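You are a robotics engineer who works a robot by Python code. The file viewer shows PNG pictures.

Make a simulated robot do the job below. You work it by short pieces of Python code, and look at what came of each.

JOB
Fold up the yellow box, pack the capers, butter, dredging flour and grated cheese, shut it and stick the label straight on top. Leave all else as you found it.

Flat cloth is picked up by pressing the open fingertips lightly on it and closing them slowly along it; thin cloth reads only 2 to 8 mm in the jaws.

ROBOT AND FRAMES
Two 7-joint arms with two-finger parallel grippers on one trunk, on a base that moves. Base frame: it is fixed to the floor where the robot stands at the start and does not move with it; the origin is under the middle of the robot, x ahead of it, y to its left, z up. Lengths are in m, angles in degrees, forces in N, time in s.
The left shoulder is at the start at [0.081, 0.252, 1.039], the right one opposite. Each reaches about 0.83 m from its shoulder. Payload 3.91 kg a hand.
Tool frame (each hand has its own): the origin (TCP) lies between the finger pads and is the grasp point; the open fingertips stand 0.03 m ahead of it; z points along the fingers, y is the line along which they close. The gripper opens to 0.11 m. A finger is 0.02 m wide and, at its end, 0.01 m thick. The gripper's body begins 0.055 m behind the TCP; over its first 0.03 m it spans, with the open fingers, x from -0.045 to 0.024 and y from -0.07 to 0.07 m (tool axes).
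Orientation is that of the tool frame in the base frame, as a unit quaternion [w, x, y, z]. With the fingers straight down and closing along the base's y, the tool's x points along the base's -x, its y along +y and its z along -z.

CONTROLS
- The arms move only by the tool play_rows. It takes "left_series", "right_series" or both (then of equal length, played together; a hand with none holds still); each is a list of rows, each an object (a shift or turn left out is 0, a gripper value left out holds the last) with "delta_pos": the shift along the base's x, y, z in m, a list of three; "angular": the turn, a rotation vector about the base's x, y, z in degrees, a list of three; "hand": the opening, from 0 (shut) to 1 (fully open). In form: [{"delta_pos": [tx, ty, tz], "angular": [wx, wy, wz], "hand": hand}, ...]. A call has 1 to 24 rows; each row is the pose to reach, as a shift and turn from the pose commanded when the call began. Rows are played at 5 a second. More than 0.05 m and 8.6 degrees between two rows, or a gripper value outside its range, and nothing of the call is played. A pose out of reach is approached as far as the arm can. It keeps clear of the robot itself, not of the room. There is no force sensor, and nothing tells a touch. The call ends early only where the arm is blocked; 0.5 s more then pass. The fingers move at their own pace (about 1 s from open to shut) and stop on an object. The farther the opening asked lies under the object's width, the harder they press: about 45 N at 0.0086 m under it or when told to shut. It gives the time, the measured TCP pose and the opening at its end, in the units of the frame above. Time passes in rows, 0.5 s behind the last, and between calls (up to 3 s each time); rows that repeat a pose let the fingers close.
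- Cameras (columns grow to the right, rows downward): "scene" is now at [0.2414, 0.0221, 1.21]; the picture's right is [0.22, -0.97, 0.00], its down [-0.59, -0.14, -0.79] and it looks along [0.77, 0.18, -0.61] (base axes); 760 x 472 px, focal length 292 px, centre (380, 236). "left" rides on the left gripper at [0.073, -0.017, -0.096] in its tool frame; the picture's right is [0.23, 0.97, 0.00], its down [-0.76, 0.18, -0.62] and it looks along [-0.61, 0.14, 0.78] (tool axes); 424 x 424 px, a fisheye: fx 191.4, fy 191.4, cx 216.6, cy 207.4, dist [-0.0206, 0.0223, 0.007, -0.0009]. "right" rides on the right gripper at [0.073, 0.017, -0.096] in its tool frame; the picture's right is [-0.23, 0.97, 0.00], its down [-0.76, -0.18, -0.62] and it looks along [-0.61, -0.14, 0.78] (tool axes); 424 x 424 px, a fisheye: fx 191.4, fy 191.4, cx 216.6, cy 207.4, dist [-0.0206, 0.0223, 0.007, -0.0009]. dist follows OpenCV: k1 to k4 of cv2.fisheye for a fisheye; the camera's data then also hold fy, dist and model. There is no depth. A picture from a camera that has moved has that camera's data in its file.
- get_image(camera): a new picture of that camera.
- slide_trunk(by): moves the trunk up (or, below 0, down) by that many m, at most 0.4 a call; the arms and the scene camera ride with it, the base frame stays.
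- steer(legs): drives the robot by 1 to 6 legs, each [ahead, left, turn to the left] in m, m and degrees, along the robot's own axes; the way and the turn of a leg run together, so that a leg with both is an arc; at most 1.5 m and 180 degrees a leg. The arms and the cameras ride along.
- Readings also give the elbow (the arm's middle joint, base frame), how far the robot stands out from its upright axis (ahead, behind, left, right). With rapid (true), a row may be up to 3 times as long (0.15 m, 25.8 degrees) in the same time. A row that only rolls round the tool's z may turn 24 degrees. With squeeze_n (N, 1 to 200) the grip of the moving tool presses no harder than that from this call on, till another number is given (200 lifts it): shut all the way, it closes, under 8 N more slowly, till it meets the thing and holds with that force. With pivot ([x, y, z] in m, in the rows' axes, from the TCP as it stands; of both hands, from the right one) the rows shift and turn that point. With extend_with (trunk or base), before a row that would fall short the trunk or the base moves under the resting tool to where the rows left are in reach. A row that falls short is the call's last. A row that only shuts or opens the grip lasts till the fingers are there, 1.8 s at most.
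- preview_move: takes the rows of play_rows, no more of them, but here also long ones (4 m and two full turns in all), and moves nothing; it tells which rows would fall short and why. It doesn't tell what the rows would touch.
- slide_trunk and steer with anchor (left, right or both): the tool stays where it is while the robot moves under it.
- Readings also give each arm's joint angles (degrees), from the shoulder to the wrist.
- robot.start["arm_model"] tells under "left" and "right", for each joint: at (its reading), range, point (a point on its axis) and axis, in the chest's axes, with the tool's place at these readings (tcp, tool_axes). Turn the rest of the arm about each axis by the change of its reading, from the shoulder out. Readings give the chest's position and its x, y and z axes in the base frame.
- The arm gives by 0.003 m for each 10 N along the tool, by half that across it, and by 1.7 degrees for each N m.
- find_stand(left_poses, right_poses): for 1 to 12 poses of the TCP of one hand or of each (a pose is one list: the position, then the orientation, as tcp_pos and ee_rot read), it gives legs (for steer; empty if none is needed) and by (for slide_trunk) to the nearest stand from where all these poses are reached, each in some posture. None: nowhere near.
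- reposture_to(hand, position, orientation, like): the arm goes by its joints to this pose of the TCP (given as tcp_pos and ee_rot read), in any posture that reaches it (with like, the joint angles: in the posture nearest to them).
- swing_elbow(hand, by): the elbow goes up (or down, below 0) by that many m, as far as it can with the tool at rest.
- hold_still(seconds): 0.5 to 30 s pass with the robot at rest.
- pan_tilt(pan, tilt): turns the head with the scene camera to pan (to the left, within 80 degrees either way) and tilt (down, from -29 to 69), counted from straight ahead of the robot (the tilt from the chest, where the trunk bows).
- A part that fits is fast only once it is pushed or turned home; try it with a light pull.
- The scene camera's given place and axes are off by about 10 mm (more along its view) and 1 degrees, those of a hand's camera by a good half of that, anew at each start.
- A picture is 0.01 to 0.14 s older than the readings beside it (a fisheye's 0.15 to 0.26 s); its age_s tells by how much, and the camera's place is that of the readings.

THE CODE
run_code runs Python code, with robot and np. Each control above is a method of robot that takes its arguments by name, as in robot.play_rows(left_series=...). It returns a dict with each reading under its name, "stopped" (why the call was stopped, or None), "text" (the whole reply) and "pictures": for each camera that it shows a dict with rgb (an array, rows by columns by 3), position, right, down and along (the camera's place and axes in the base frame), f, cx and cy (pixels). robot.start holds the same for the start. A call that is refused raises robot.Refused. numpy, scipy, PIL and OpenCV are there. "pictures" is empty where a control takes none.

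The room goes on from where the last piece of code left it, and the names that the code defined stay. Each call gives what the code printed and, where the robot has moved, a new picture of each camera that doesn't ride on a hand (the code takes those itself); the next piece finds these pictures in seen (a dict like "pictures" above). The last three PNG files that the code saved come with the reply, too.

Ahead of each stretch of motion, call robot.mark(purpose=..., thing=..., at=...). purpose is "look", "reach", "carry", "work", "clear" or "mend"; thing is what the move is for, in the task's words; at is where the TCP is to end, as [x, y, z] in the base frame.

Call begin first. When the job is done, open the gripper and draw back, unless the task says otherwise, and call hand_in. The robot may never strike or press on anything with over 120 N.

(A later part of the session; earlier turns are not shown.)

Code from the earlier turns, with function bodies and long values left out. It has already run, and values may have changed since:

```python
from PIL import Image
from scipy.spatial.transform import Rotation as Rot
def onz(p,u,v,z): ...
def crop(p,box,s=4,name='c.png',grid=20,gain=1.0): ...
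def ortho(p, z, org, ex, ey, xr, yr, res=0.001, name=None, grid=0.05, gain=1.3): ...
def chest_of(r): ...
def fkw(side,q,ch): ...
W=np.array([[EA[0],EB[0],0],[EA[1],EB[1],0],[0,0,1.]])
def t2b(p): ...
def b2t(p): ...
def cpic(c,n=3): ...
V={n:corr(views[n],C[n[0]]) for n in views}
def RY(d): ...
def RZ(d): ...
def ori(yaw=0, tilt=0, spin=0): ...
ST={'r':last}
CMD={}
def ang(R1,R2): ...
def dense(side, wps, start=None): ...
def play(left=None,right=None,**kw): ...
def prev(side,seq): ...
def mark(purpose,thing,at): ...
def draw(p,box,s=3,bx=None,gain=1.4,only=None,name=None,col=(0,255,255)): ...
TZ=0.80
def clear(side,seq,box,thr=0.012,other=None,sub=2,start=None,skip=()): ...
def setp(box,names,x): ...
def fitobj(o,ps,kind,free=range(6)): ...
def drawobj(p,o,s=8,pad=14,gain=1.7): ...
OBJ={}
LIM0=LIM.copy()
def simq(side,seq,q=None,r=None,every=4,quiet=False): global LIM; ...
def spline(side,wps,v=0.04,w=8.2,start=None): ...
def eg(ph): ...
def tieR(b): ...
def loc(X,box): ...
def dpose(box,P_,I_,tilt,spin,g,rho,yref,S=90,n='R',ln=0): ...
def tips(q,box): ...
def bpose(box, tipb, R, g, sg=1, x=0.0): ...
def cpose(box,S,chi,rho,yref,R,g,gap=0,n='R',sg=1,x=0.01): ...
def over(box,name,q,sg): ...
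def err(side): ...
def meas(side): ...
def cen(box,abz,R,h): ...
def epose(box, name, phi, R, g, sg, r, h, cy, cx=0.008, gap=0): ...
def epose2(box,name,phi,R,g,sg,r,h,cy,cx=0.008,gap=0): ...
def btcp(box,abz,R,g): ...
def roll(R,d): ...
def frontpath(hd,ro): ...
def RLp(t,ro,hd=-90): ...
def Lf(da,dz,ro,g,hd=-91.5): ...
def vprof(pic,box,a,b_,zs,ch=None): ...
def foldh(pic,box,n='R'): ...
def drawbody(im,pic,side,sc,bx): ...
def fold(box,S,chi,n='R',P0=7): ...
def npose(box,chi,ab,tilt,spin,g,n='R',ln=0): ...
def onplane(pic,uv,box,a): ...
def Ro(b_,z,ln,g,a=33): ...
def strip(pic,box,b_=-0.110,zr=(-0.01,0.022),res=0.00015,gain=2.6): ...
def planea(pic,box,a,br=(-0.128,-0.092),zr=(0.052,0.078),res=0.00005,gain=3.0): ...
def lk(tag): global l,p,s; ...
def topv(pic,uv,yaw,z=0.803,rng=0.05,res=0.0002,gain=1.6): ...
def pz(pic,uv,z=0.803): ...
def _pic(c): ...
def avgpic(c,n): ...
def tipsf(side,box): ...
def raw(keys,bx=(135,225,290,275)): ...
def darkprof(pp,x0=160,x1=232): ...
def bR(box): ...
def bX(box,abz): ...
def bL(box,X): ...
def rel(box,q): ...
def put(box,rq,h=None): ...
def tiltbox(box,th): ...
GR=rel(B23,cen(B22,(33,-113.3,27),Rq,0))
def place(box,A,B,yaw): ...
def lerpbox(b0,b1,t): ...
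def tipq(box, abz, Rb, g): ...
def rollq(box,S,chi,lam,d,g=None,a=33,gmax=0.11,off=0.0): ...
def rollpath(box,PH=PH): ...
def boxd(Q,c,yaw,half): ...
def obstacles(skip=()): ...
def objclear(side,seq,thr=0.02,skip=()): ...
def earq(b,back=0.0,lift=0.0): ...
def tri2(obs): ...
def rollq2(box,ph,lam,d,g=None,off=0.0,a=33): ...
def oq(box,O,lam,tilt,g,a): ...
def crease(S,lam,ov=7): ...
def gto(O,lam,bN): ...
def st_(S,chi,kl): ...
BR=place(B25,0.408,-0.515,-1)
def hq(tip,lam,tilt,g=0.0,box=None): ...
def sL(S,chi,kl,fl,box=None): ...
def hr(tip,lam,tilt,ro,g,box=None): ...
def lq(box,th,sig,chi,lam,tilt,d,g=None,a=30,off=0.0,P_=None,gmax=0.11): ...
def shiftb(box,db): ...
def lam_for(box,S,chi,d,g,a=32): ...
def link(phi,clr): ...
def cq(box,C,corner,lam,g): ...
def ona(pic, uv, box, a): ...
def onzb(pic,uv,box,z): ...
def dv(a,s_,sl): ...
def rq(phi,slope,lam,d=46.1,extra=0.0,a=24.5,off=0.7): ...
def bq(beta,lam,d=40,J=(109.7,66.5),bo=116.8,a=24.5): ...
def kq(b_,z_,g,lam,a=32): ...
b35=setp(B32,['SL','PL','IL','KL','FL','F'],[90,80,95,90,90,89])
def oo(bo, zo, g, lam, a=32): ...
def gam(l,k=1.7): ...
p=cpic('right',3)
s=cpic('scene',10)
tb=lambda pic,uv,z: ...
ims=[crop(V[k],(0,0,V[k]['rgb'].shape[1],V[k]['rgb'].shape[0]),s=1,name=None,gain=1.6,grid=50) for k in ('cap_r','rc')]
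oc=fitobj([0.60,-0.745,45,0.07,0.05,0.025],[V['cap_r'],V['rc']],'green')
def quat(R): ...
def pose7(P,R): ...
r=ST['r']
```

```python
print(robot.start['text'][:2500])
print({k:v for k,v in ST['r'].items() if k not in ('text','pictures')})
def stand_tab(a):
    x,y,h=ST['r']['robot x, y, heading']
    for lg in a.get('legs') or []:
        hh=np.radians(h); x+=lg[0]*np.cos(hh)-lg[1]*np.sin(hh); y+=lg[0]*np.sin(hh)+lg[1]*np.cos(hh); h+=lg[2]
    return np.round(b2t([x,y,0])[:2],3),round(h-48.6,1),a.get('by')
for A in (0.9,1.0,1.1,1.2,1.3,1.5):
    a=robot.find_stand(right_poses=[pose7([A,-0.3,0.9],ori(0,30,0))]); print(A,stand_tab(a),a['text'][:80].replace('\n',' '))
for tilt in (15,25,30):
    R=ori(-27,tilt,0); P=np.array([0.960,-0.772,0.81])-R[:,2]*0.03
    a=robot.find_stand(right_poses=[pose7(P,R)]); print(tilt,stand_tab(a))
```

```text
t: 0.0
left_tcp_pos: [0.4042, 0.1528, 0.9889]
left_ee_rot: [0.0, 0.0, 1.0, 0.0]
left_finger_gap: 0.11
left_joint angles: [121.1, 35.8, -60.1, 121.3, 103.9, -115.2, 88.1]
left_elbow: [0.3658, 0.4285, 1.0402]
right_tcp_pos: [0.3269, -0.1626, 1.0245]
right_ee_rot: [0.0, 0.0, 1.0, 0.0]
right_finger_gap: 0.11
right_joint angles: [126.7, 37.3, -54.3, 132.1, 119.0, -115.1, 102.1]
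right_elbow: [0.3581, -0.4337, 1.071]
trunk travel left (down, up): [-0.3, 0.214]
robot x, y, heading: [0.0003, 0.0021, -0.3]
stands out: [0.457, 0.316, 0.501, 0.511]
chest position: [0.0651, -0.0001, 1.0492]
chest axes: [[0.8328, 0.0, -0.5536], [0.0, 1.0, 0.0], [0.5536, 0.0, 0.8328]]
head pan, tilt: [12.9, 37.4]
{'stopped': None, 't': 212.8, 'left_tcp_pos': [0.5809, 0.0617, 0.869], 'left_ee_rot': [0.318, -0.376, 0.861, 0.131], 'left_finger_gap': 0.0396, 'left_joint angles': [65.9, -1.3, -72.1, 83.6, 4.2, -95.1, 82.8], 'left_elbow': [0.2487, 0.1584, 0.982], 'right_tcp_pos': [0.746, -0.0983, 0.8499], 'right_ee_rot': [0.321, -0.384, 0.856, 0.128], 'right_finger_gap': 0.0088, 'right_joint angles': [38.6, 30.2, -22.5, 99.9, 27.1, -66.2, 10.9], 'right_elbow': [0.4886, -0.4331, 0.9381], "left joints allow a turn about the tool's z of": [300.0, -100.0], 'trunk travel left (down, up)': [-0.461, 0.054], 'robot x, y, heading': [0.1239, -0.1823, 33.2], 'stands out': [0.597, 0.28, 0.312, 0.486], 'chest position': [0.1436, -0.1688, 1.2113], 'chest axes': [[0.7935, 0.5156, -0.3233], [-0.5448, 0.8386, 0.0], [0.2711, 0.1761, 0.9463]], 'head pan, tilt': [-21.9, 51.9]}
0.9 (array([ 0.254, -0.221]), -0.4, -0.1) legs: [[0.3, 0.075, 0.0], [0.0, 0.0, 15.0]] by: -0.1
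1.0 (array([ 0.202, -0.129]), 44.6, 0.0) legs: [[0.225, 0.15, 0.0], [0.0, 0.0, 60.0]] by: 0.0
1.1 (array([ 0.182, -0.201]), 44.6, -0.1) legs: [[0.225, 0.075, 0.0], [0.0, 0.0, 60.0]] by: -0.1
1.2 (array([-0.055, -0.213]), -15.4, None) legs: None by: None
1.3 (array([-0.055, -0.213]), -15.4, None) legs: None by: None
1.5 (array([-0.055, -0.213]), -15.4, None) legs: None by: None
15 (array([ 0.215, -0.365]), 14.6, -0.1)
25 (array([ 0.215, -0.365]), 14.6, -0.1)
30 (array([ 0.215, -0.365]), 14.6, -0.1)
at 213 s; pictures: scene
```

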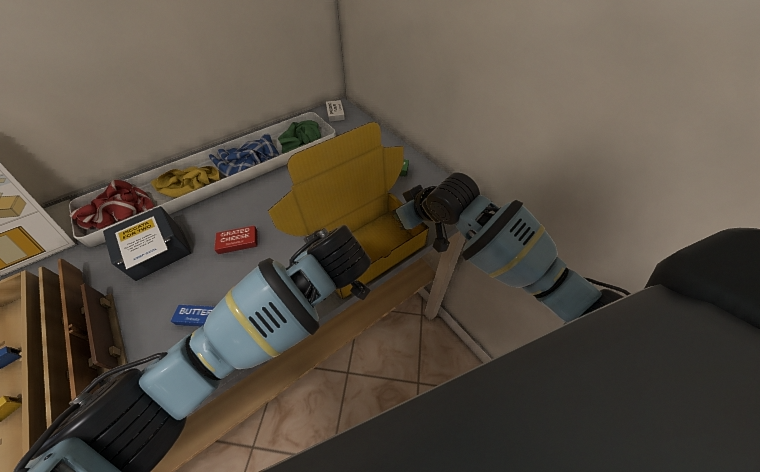

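```python
ims=[crop(gam(V[k],1.3),(0,0,424,424),s=1.6,name=None,grid=50) for k in ('l0','r0')]
Image.fromarray(np.hstack(ims)).save('c.png')
for k in ('l0','r0'): print(k,V[k]['position'],V[k]['along'])
crop(V['s0'],(0,0,760,472),s=1.5,name='c2.png',gain=1.3,grid=50)
crop(V['s1'],(0,0,760,472),s=1.5,name='c3.png',gain=1.3,grid=50)
```

```text
l0 [0.3321 0.132  1.0863] [ 0.6055  0.143  -0.7829]
r0 [ 0.2642 -0.1526  1.113 ] [ 0.6092 -0.134  -0.7816]
at 213 s; pictures: c.png, c2.png, c3.png
```

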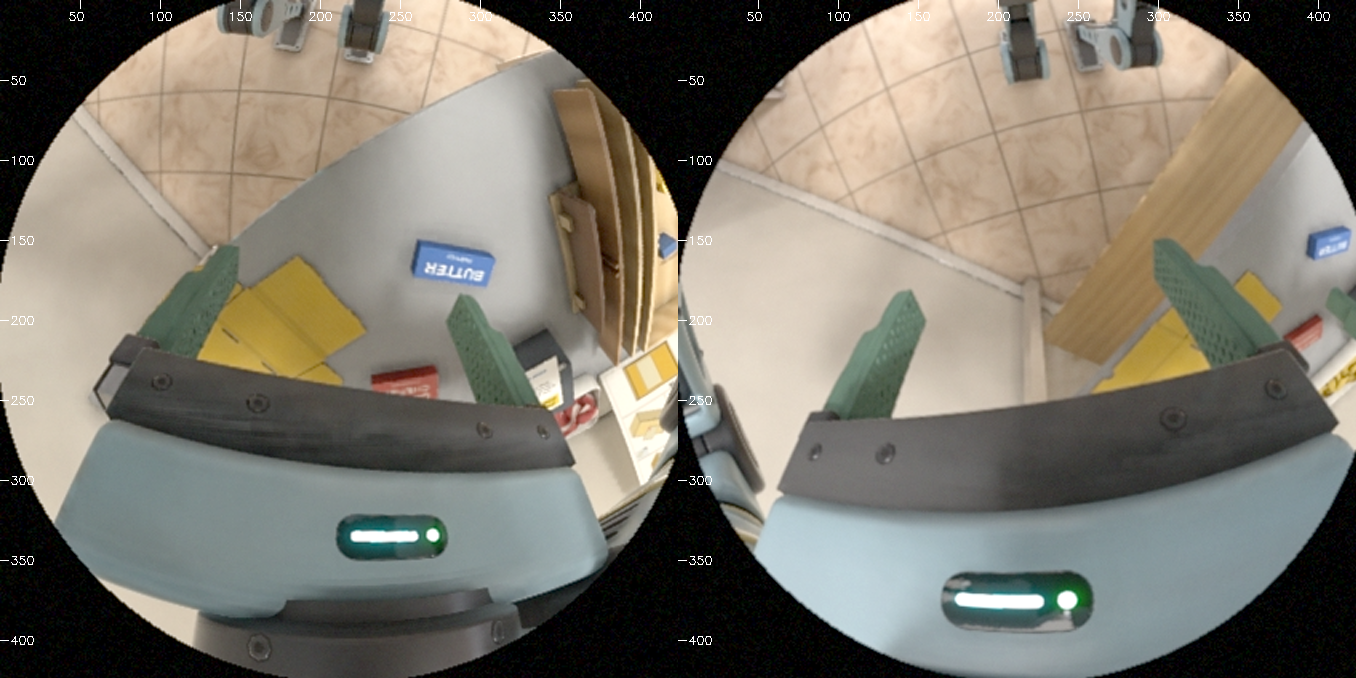

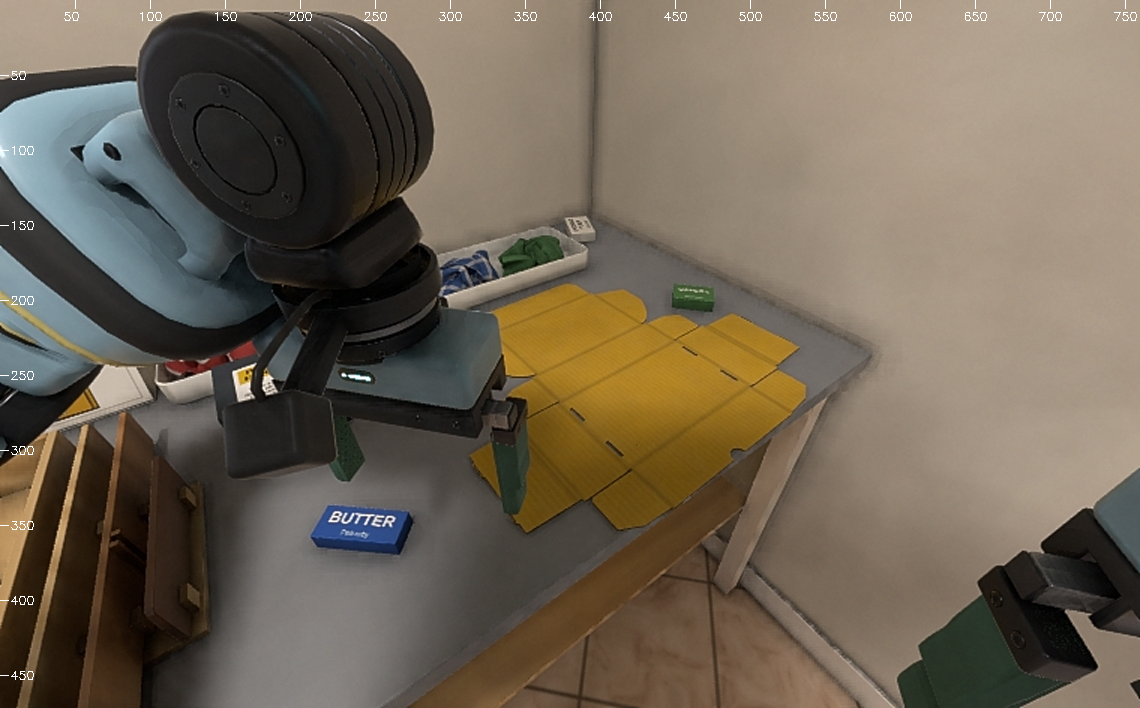

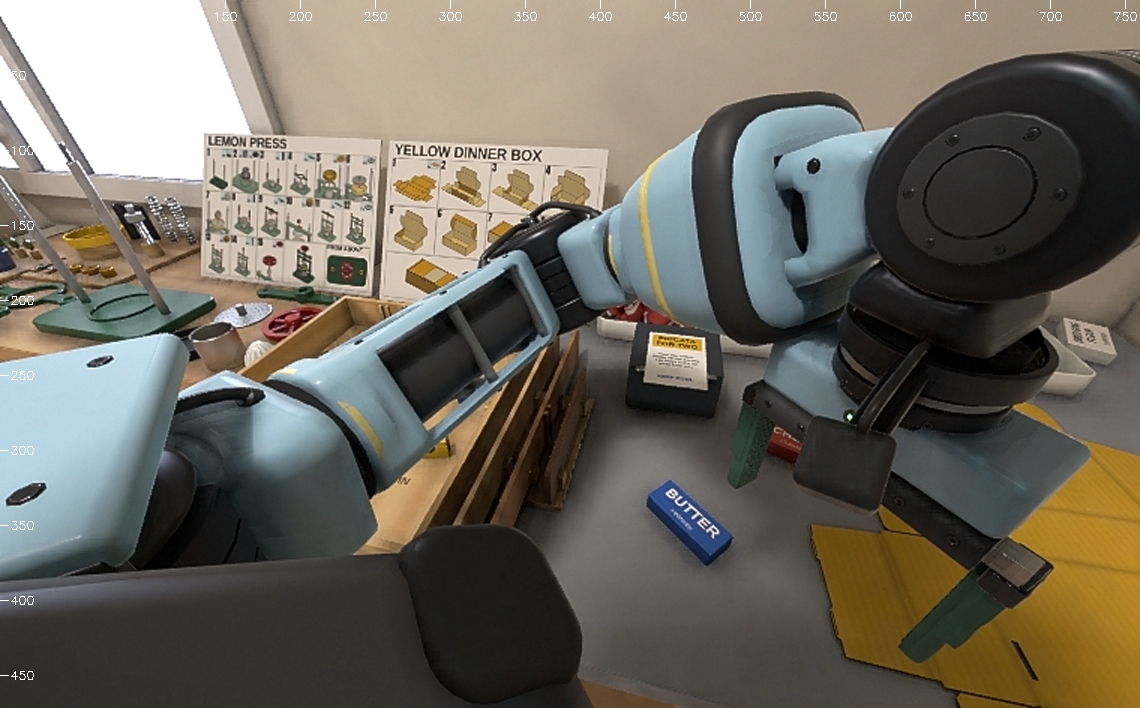

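```python
print(LIM0)
for a,b in [((152,22),(216,51)),((227,34),(285,42)),((180,32),(216,51)),((224,39),(255,44))]:
    print(tri2([(V['l0'],a),(V['r0'],b)]))
def fake(A,B,head,z=1.211):
    x=np.interp(z,[1.049,1.211],[0.065,0.024]); pit=np.interp(z,[1.049,1.211],[33.6,18.9]); Rz=RZ(48.6+head)
    return {'chest position':(t2b([A,B,0])+Rz@np.array([x,0,z])).tolist(),'chest axes':(Rz@RY(pit)).T.tolist()}
print(fake(-0.055,-0.214,-15.4))
```

```text
[[ -66.  170.]
 [ -23.  147.]
 [-147.  147.]
 [   2.  144.]
 [-164.  164.]
 [-115.  115.]
 [-172.  172.]]
(array([ 0.0104, -0.2041,  0.3933]), [array([-0.2,  0.5]), array([ 0. , -0.5])])
(array([ 0.1997, -0.0337,  0.3704]), [array([ 0.1, -0.2]), array([-0. ,  0.2])])
(array([-0.0164, -0.1532, -0.0023]), [array([-0.1,  0.3]), array([ 0. , -0.3])])
(array([ 0.1443,  0.0103, -0.071 ]), [array([-0.3,  0.5]), array([ 0.1, -0.5])])
{'chest position': [0.14423395983113257, -0.16963533064511557, 1.211], 'chest axes': [[0.7916504657529063, 0.5180415487787168, -0.32391741819814934], [-0.5475632234925502, 0.8367643134589616, 0.0], [0.27104253605597384, 0.17736526565396313, 0.9460853588275452]]}
at 213 s; pictures: none, as the robot has not moved
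```

```python
def gq(o,yaw,tilt,g,zt=0.004,along=0.0,spin=0):
    # grasp: lower edge of the tips zt above the table, tip centre `along` ahead of the object's centre
    R=ori(yaw,tilt,spin); T=np.array([o[0],o[1],TZ+zt+0.01*np.sin(np.radians(tilt))])+RZ(yaw)@np.array([along,0,0])
    return (T-R[:,2]*0.03,R,g/0.11)
def up(q,dz,h=None,back=0): return (q[0]+[0,0,dz]-back*q[1][:,2],q[1],q[2] if h is None else h)
def trysim(side,st,wps,q=None,start=None):
    r=fake(*st); q=np.array(ST['r'][side+'_joint angles']) if q is None else q
    P,T,_,_=fkw(side,q,chest_of(r)); cur=start or (b2t(P),W.T@T,1)
    for nm,w in wps:
        sq=dense(side,[w],start=cur); 
        import io,contextlib
        with contextlib.redirect_stdout(io.StringIO()): q=simq(side,sq,q=q,r=r,quiet=True)
        P,T,pts,_=fkw(side,q,chest_of(r)); cur=w
        print('%-9s'%nm,np.round(q),'elb',np.round(b2t(pts[3]),2),'wr',np.round(b2t(pts[5]),2),'d %.2f'%np.linalg.norm(pts[5]-pts[1]),'e %.3f %.0f'%(np.linalg.norm(b2t(P)-w[0]),ang(W.T@T,w[1])))
    return q
BT=setp(b35,['a','b','z','yaw','PL','IL'],[590,-375,801.5,0,90,90])
for st in [(0.18,-0.37,12),(0.20,-0.36,8),(0.15,-0.37,22)]:
    print(st)
    wps=[('capers',gq(OBJ['capers'],-49,20,0.09)),('up',up(gq(OBJ['capers'],-49,20,0.09),0.1)),('box',tipq(BT,(0,55,10),ori(0,25,0),0.07)),('butter',gq(OBJ['butter'],48.6,25,0.06)),('box',tipq(BT,(0,0,10),ori(0,25,0),0.04)),('mid',(np.array([0.65,-0.66,0.95]),ori(-15,28,0),1)),('flour',gq(OBJ['flour'],-27,26,0.08,along=-0.005)),('up',up(gq(OBJ['flour'],-27,26,0.08,along=-0.005),0.06)),('box',tipq(BT,(0,-65,10),ori(0,26,0),0.06))]
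    trysim('right',st,wps)
```

```text
(0.18, -0.37, 12)
capers    [   3.   39.    7.  126.   22. -101.   74.] elb [ 0.28 -0.82  0.95] wr [ 0.55 -0.69  1.01] d 0.34 e 0.000 0
up        [   3.   67.    8.  135.   48. -102.   96.] elb [ 0.33 -0.91  1.08] wr [ 0.55 -0.69  1.11] d 0.30 e 0.000 0
box       [ 75.  18. -91. 111.  32. -97. 104.] elb [ 0.55 -0.62  1.02] wr [ 0.5  -0.32  1.01] d 0.41 e 0.000 0
butter    [  80.   -3. -100.   99.   36.  -78.   72.] elb [ 0.54 -0.5   1.04] wr [ 0.43 -0.22  1.01] d 0.46 e 0.000 0
box       [ 75.  27. -93. 119.  31. -95. 104.] elb [ 0.55 -0.68  1.03] wr [ 0.5  -0.38  1.01] d 0.38 e 0.000 0
mid       [ 84.  80. -82. 135.  47. -79.  88.] elb [ 0.42 -0.91  1.17] wr [ 0.56 -0.64  1.12] d 0.30 e 0.000 0
flour     [ 88.  29. -81.  15.  73. -49.  30.] elb [ 0.58 -0.68  1.1 ] wr [ 0.87 -0.73  1.01] d 0.64 e 0.004 0
up        [ 93.  39. -84.  33.  70. -57.  40.] elb [ 0.58 -0.73  1.13] wr [ 0.88 -0.73  1.07] d 0.63 e 0.000 0
box       [ 79.  39. -99. 127.  29. -90. 106.] elb [ 0.55 -0.74  1.06] wr [ 0.49 -0.44  1.01] d 0.34 e 0.000 0
(0.2, -0.36, 8)
capers    [   5.   39.    4.  126.   21. -101.   73.] elb [ 0.27 -0.82  0.95] wr [ 0.55 -0.69  1.01] d 0.34 e 0.000 0
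up        [  10.   67.    1.  135.   48. -102.   95.] elb [ 0.33 -0.91  1.07] wr [ 0.55 -0.69  1.11] d 0.30 e 0.000 0
box       [ 76.  15. -94. 112.  32. -97. 105.] elb [ 0.56 -0.62  1.03] wr [ 0.5  -0.32  1.01] d 0.41 e 0.000 0
butter    [  80.   -6. -103.  100.   36.  -78.   73.] elb [ 0.55 -0.5   1.04] wr [ 0.43 -0.22  1.01] d 0.46 e 0.000 0
box       [ 77.  25. -96. 120.  31. -95. 105.] elb [ 0.56 -0.68  1.03] wr [ 0.5  -0.38  1.01] d 0.37 e 0.000 0
mid       [ 88.  77. -86. 135.  47. -79.  87.] elb [ 0.42 -0.9   1.17] wr [ 0.56 -0.64  1.12] d 0.30 e 0.000 0
flour     [ 89.  24. -80.  11.  73. -48.  27.] elb [ 0.59 -0.67  1.1 ] wr [ 0.88 -0.73  1.01] d 0.64 e 0.001 0
up        [ 93.  36. -83.  35.  68. -57.  40.] elb [ 0.58 -0.73  1.13] wr [ 0.88 -0.73  1.07] d 0.63 e 0.000 0
box       [ 78.  36. -99. 128.  28. -91. 104.] elb [ 0.54 -0.74  1.05] wr [ 0.49 -0.44  1.01] d 0.33 e 0.000 0
(0.15, -0.37, 22)
capers    [  -5.   29.   26.  127.   18. -102.   64.] elb [ 0.26 -0.78  0.93] wr [ 0.55 -0.69  1.01] d 0.34 e 0.000 0
up        [ -21.   59.   36.  136.   47. -102.   91.] elb [ 0.32 -0.89  1.07] wr [ 0.55 -0.69  1.11] d 0.30 e 0.000 0
box       [ 70.  29. -83. 115.  30. -99. 103.] elb [ 0.56 -0.62  1.01] wr [ 0.5  -0.32  1.01] d 0.39 e 0.000 0
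butter    [ 76.   8. -93. 104.  33. -82.  72.] elb [ 0.55 -0.5   1.02] wr [ 0.43 -0.22  1.01] d 0.44 e 0.000 0
box       [ 69.  39. -84. 123.  29. -96. 103.] elb [ 0.55 -0.68  1.03] wr [ 0.5  -0.38  1.01] d 0.36 e 0.000 0
mid       [ 72.  94. -74. 136.  48. -72.  90.] elb [ 0.42 -0.89  1.21] wr [ 0.56 -0.64  1.12] d 0.30 e 0.000 0
flour     [ 84.  41. -69.  17.  68. -50.  29.] elb [ 0.59 -0.68  1.1 ] wr [ 0.88 -0.73  1.01] d 0.64 e 0.000 0
up        [ 86.  52. -71.  37.  64. -59.  39.] elb [ 0.57 -0.73  1.13] wr [ 0.88 -0.73  1.07] d 0.63 e 0.000 0
box       [ 67.  51. -86. 131.  26. -92. 103.] elb [ 0.54 -0.74  1.05] wr [ 0.49 -0.44  1.01] d 0.32 e 0.000 0
at 213 s; pictures: none, as the robot has not moved
```

```python
B40=setp(b35,['PL','IL','a','b','z'],[90,90,414,-512,801.5])
BT=setp(B40,['a','b','yaw'],[490,-350,0])
for st in [(-0.055,-0.214,-15.4),(0.02,-0.24,-5),(0.03,-0.22,0)]:
    print(st)
    wps=[('boxmove',put(BT,GR) +(0,) if len(put(BT,GR))==2 else put(BT,GR)),('mid',(np.array([0.48,-0.62,0.93]),ori(-25,30,0),1)),('capers',gq(OBJ['capers'],-49,28,0.09)),('up',up(gq(OBJ['capers'],-49,28,0.09),0.08)),('box',tipq(BT,(30,57,10),ori(0,25,0),0.07)),('butter',gq(OBJ['butter'],48.6,20,0.06)),('box',tipq(BT,(-10,-10,10),ori(0,25,0),0.04)),('mid',(np.array([0.65,-0.66,0.95]),ori(-27,26,0),1))]
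    trysim('right',st,wps)
och=OBJ['cheese']; G=gq(och,och[2]-90,28,0.11)
pre=up(G,0.015,back=0.05)
seq=spline('left',[(CMD['left'][0]+[-0.005,0.012,0.04],ori(-3,38,0),0.45),(np.array([0.45,-0.30,0.93]),ori(-10,34,0),0.7),(np.array([0.52,-0.25,0.915]),ori(-19,30,0),1.0),pre],v=0.04)
print(len(seq)); clear('left',seq+[G],B40,0.025,other=CMD['right']); objclear('left',seq+[G],0.02); prev('left',seq+[G])
```

```text
(-0.055, -0.214, -15.4)
boxmove   [ 49.   9. -34.  87.  11. -69.  20.] elb [ 0.09 -0.55  0.93] wr [ 0.38 -0.46  1.  ] d 0.51 e 0.000 0
mid       [ 57.  16. -21.  89.  13. -93.  28.] elb [ 0.11 -0.6   0.97] wr [ 0.39 -0.58  1.09] d 0.50 e 0.000 0
capers    [ 80.   8. -23.  25.   5. -59.  41.] elb [ 0.2  -0.58  1.07] wr [ 0.49 -0.66  1.01] d 0.64 e 0.030 3
up        [ 88.   7. -25.  22.   8. -66.  39.] elb [ 0.22 -0.58  1.11] wr [ 0.52 -0.67  1.08] d 0.64 e 0.013 1
box       [ 60. -11. -45.  65.   8. -81.  31.] elb [ 0.16 -0.44  0.97] wr [ 0.43 -0.29  1.01] d 0.57 e 0.000 0
butter    [ 68. -23. -54.  46.  32. -73. -11.] elb [ 0.19 -0.38  1.03] wr [ 0.44 -0.2   1.01] d 0.61 e 0.000 0
box       [ 54.   1. -46.  84.  13. -86.  31.] elb [ 0.13 -0.51  0.95] wr [ 0.39 -0.36  1.01] d 0.52 e 0.000 0
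mid       [100.  -2. -38.   2.  28. -57.  18.] elb [ 0.25 -0.53  1.18] wr [ 0.54 -0.61  1.12] d 0.64 e 0.036 2
(0.02, -0.24, -5)
boxmove   [ 31.  20. -28. 114.   6. -78.  29.] elb [ 0.12 -0.6   0.9 ] wr [ 0.38 -0.46  1.  ] d 0.40 e 0.000 0
mid       [  37.   33.  -14.  118.   20. -102.   42.] elb [ 0.14 -0.68  0.95] wr [ 0.39 -0.58  1.09] d 0.38 e 0.000 0
capers    [ 54.  26. -14.  70.   9. -82.  47.] elb [ 0.22 -0.65  0.97] wr [ 0.53 -0.67  1.  ] d 0.56 e 0.000 0
up        [ 58.  28. -13.  78.  11. -93.  46.] elb [ 0.24 -0.66  0.99] wr [ 0.53 -0.67  1.08] d 0.53 e 0.000 0
box       [ 47.   2. -46.  95.   5. -94.  42.] elb [ 0.22 -0.5   0.92] wr [ 0.43 -0.29  1.01] d 0.48 e 0.000 0
butter    [ 56.  -7. -57.  80.  26. -86.   7.] elb [ 0.26 -0.45  0.96] wr [ 0.44 -0.2   1.01] d 0.53 e 0.000 0
box       [ 40.  13. -44. 109.   8. -97.  41.] elb [ 0.18 -0.56  0.91] wr [ 0.39 -0.36  1.01] d 0.42 e 0.000 0
mid       [ 68.  23. -21.  71.  20. -91.  30.] elb [ 0.28 -0.64  1.02] wr [ 0.58 -0.62  1.12] d 0.56 e 0.000 0
(0.03, -0.22, 0)
boxmove   [ 24.  27. -22. 120.   8. -78.  31.] elb [ 0.13 -0.61  0.91] wr [ 0.38 -0.46  1.  ] d 0.37 e 0.000 0
mid       [  27.   35.   -0.  124.   22. -102.   39.] elb [ 0.14 -0.66  0.94] wr [ 0.39 -0.58  1.09] d 0.36 e 0.000 0
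capers    [ 45.  30.  -4.  77.  10. -83.  44.] elb [ 0.23 -0.64  0.96] wr [ 0.53 -0.67  1.  ] d 0.54 e 0.000 0
up        [ 49.  33.  -3.  85.  12. -95.  43.] elb [ 0.24 -0.65  0.98] wr [ 0.53 -0.67  1.08] d 0.51 e 0.000 0
box       [ 41.   7. -40. 104.   3. -97.  41.] elb [ 0.22 -0.49  0.9 ] wr [ 0.43 -0.29  1.01] d 0.44 e 0.000 0
butter    [ 51.  -0. -52.  91.  23. -90.   8.] elb [ 0.27 -0.45  0.93] wr [ 0.44 -0.2   1.01] d 0.49 e 0.000 0
box       [ 33.  17. -36. 117.   7. -98.  40.] elb [ 0.18 -0.55  0.9 ] wr [ 0.39 -0.36  1.01] d 0.39 e 0.000 0
mid       [ 61.  30. -12.  79.  21. -94.  29.] elb [ 0.29 -0.63  1.01] wr [ 0.58 -0.62  1.12] d 0.53 e 0.000 0
8
0 [ 0.425 -0.387  0.905] f+:SL 25 f+:PL 25 f-:KL 14 f-:SL 15 f-:PL 9 f-:IL 9
1 [ 0.429 -0.362  0.919] f-:KL 19 f-:SL 14 f-:PL 13 f-:IL 13
4 [ 0.485 -0.264  0.924] f-:DL 24
8 [ 0.608 -0.275  0.835] f+:table 4 f-:table 4
obj 8 [ 0.608 -0.275  0.835] f+:cheese 12 f-:cheese 12
every row is in reach
at 213 s; pictures: scene
```

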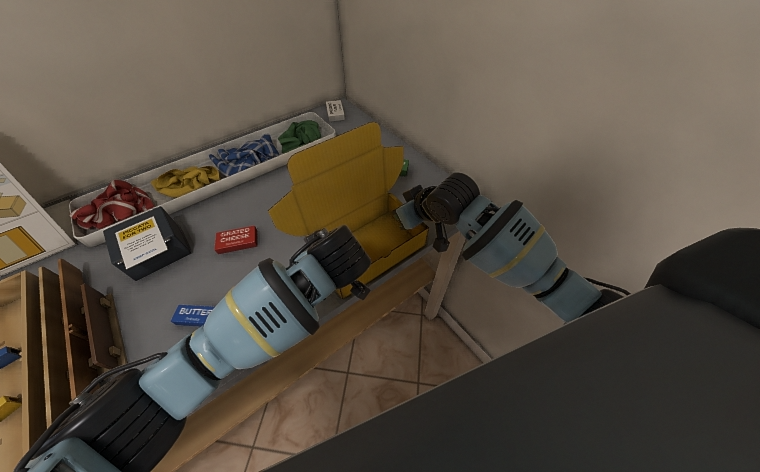

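```python
seq=spline('left',[(CMD['left'][0]+[-0.005,0.008,0.045],ori(-3,38,0),0.45),(np.array([0.445,-0.295,0.93]),ori(-10,34,0),0.7),(np.array([0.52,-0.243,0.915]),ori(-19,30,0),1.0),pre],v=0.04)
clear('left',seq,B40,0.02,other=CMD['right'])
mark('reach','grated cheese',G[0]); play(left=seq)
l=cpic('left',4); V['ch_l']=l; s=cpic('scene',4); V['s42']=s
o2=fitobj(och,[l],'red',free=(0,1,2))
Image.fromarray(np.hstack([drawobj(l,och,s=5),drawobj(l,o2,s=5)])).save('c.png'); draw(s,B40,s=5,bx=(250,120,450,320),name='c2.png'); draw(l,B40,s=2,name='c3.png')
```

```text
0 [ 0.425 -0.391  0.909] f-:KL 15 f-:SL 18 f-:PL 11 f-:IL 11
1 [ 0.428 -0.367  0.922] f-:SL 19 f-:PL 17 f-:IL 17
left tcp [ 0.5853 -0.265   0.8951] err mm [-1.   0.5  0.8] deg [-1.2 -0.  -0.1] gap 0.11 q [73.2, 20.0, -57.7, 79.2, 36.2, -76.4, 40.3] elbow [0.336 0.034 1.03 ]
t 215.4 stopped None out [0.66, 0.28, 0.423, 0.486] chest [-0.032 -0.219  1.211]
red [ 0.6217 -0.2789 67.4541  0.0855  0.0441  0.0258] 181.0
at 215 s; pictures: scene, c.png, c2.png, c3.png
```

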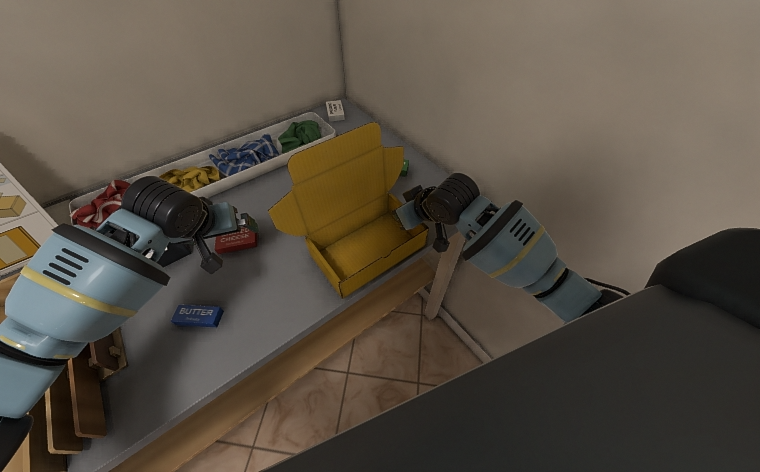

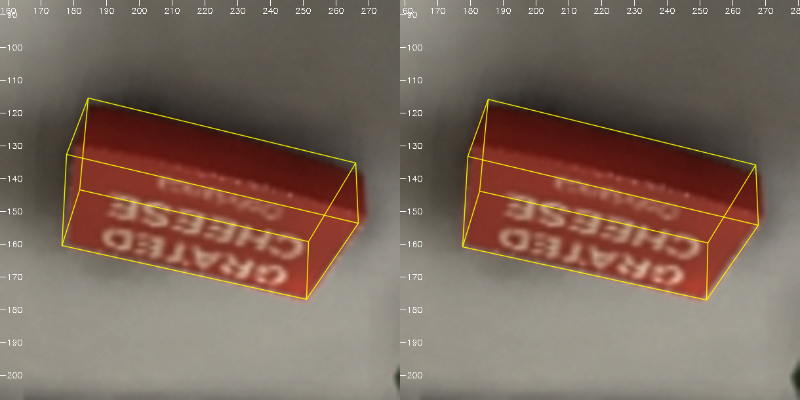

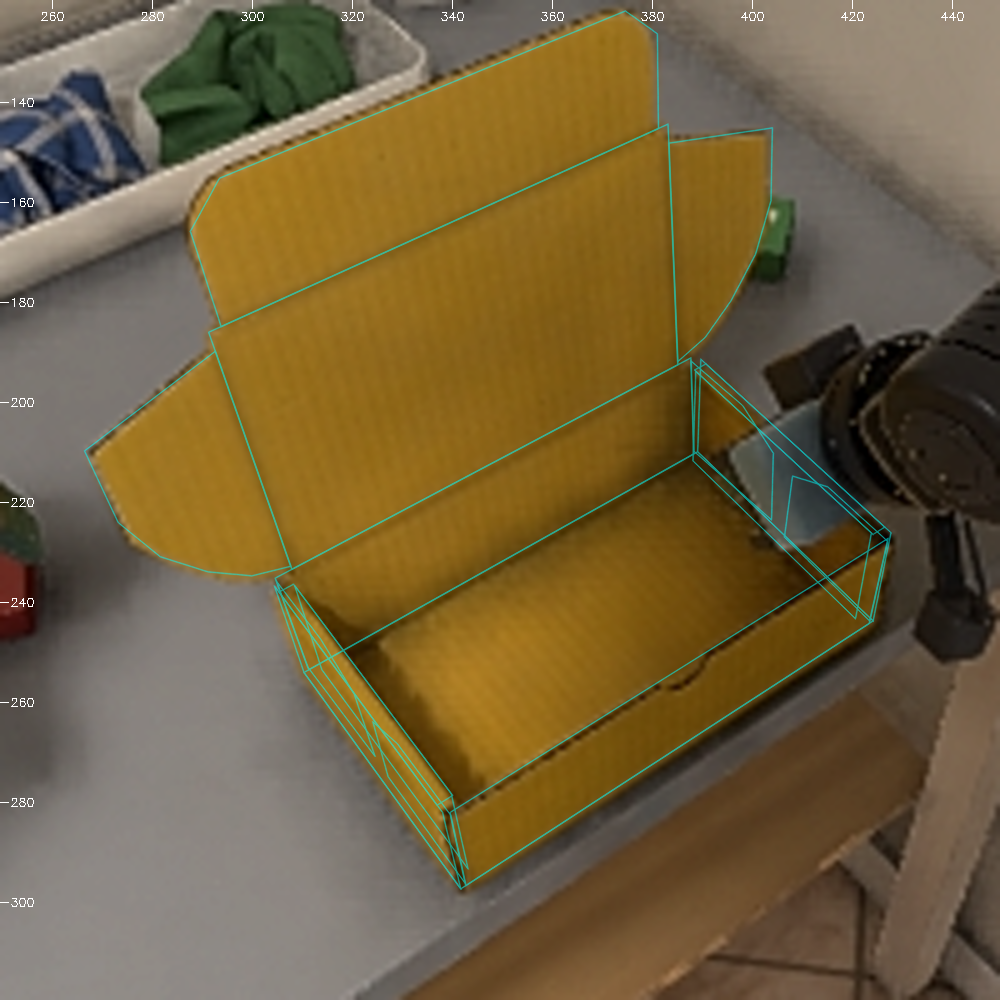

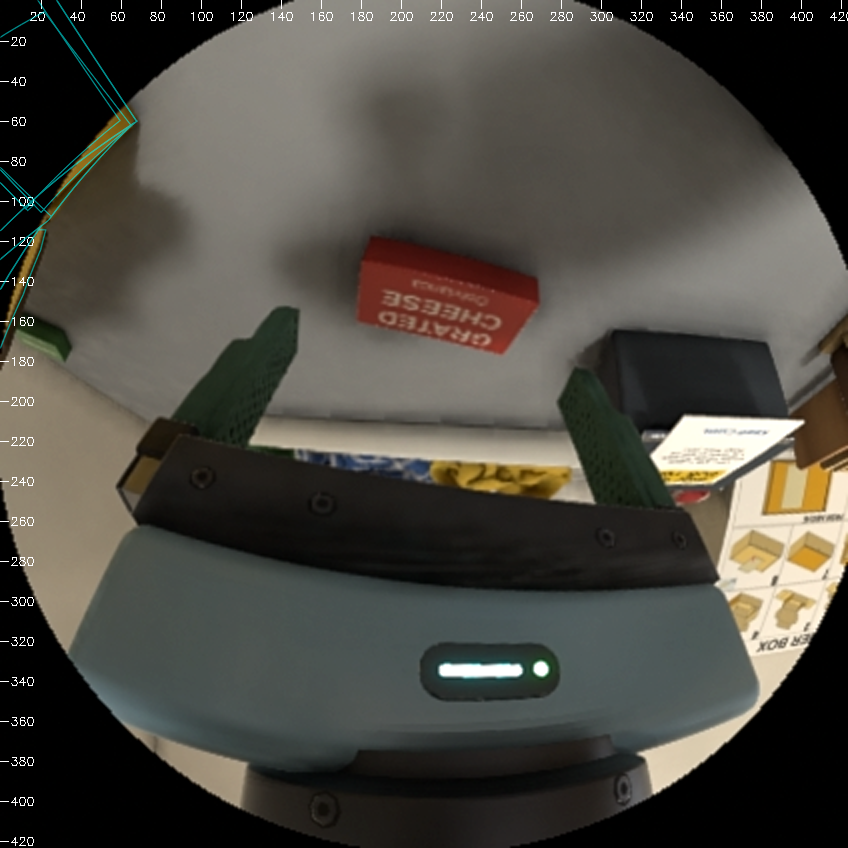

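```python
V['ch_l']=cpic('left',10)
OBJ['cheese']=och=o2; G=gq(och,och[2]-90,28,0.11,zt=0.004,along=0.003)
seq=dense('left',[(G[0]+[-0.004,0.002,0.012],G[1],1.0,0.03),(G[0],G[1],1.0,0.02)])+[(G[0],G[1],0.70)]
mark('reach','grated cheese',G[0]); play(left=seq,squeeze_n=20)
l=cpic('left',2); draw(l,None,s=2,name='c.png')
```

```text
left tcp [ 0.6117 -0.2739  0.8368] err mm [0.2 0.7 1.6] deg [-1.1 -0.  -0.2] gap 0.0883 q [73.1, 14.7, -60.1, 63.6, 35.6, -65.5, 36.1] elbow [0.336 0.002 1.025]
t 218.4 stopped None out [0.687, 0.28, 0.393, 0.486] chest [-0.032 -0.219  1.212]
at 218 s; pictures: scene, c.png
```

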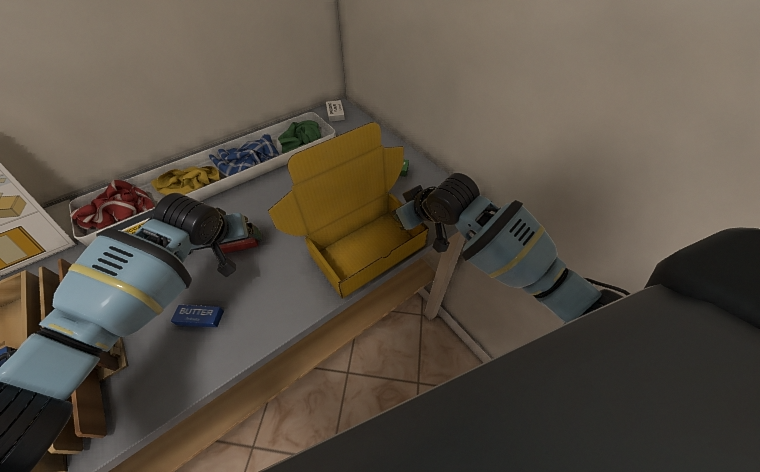

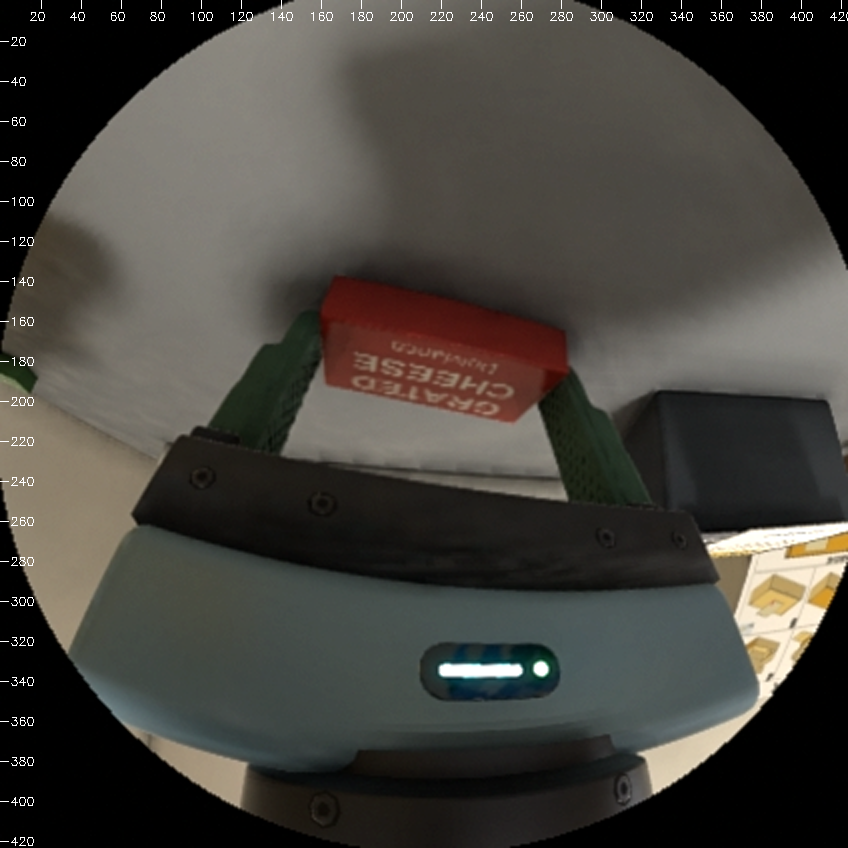

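```python
V['ch_l2']=cpic('left',10)
qL=meas('left'); CH=(qL[1].T@(np.array([och[0],och[1],TZ])-qL[0]), qL[1].T@RZ(och[2]-90)); print('cheese bottom centre in tool',CH[0])
cheese0=OBJ.pop('cheese')
BT=setp(BR,['a','b','yaw'],[500,-360,0])
Rpark=ori(-15,30,0)
sl_=spline('left',[(G[0]+[-0.008,0.003,0.04],G[1],0.7),(np.array([0.53,-0.17,0.955]),ori(-20,29,0),0.7),(np.array([0.395,-0.01,0.99]),Rpark,0.7)],v=0.042)
q1=put(BT,GR); print(np.round(CMD['right'][0],4),np.round(put(BR,GR)[0],4),np.round(q1[0],4))
sr=[tuple(CMD['right'])]*3+spline('right',[(q1[0]*0.5+CMD['right'][0]*0.5+[0,0,0.002],put(setp(BR,['yaw'],[-0.5]),GR)[1],0.0),(q1[0],q1[1],0.0)],v=0.03)
print(len(sl_),len(sr))
n=max(len(sl_),len(sr)); sl_+= [sl_[-1]]*(n-len(sl_)); sr+=[sr[-1]]*(n-len(sr))
bxs=[setp(B40,['a','b'],(B40['c'][:2]+q[0][:2]-CMD['right'][0][:2])*1e3) for q in sr]
clear('left',sl_,bxs,0.03); objclear('left',sl_,0.03); prev('left',sl_); prev('right',sr)
```

```text
cheese bottom centre in tool [ 0.0077 -0.0001  0.0377]
[ 0.4198 -0.6264  0.8514] [ 0.4197 -0.6278  0.8515] [ 0.5137 -0.4726  0.8515]
10 10
0 [ 0.604 -0.272  0.875] f+:table 24 f-:table 24
every row is in reach
every row is in reach
at 218 s; pictures: scene
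```

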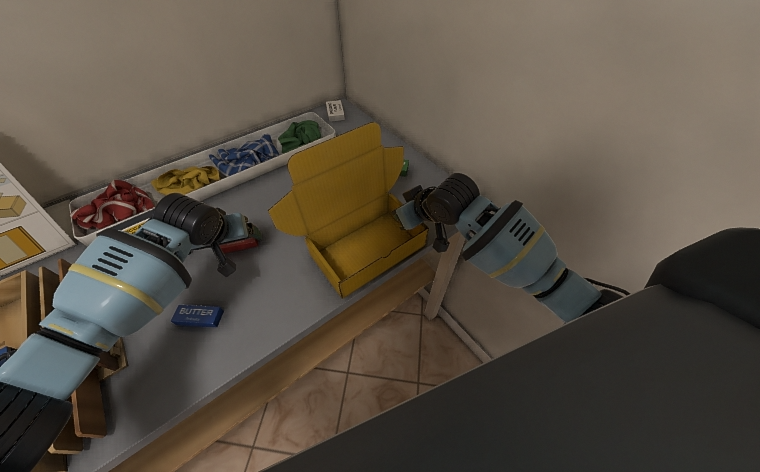

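```python
mark('carry','yellow box',q1[0]); play(left=sl_,right=sr)
s=cpic('scene',4); l=cpic('left',3); p=cpic('right',3)
BT=setp(B40,['a','b','yaw'],[506,-357,-0.3])
draw(s,BT,s=5,bx=(170,120,390,330),name='c.png'); draw(l,BT,s=2,name='cl.png'); draw(p,BT,s=2,name='cr.png')
```

```text
left tcp [ 0.3971 -0.01    0.9898] err mm [ 2.1  0.  -0.2] deg [-0.9  0.  -0.5] gap 0.0883 q [50.2, 77.9, -39.8, 143.8, 51.4, -78.3, 62.7] elbow [0.201 0.308 1.142]
right tcp [ 0.5132 -0.4716  0.8509] err mm [-0.5  1.  -0.6] deg [-0.7 -0.3  0.1] gap 0.0087 q [50.8, 8.3, -33.7, 84.0, 11.4, -68.1, 18.4] elbow [ 0.101 -0.554  0.937]
t 221.0 stopped None out [0.645, 0.28, 0.645, 0.356] chest [-0.033 -0.22   1.212]
at 221 s; pictures: scene, c.png, cl.png, cr.png
```

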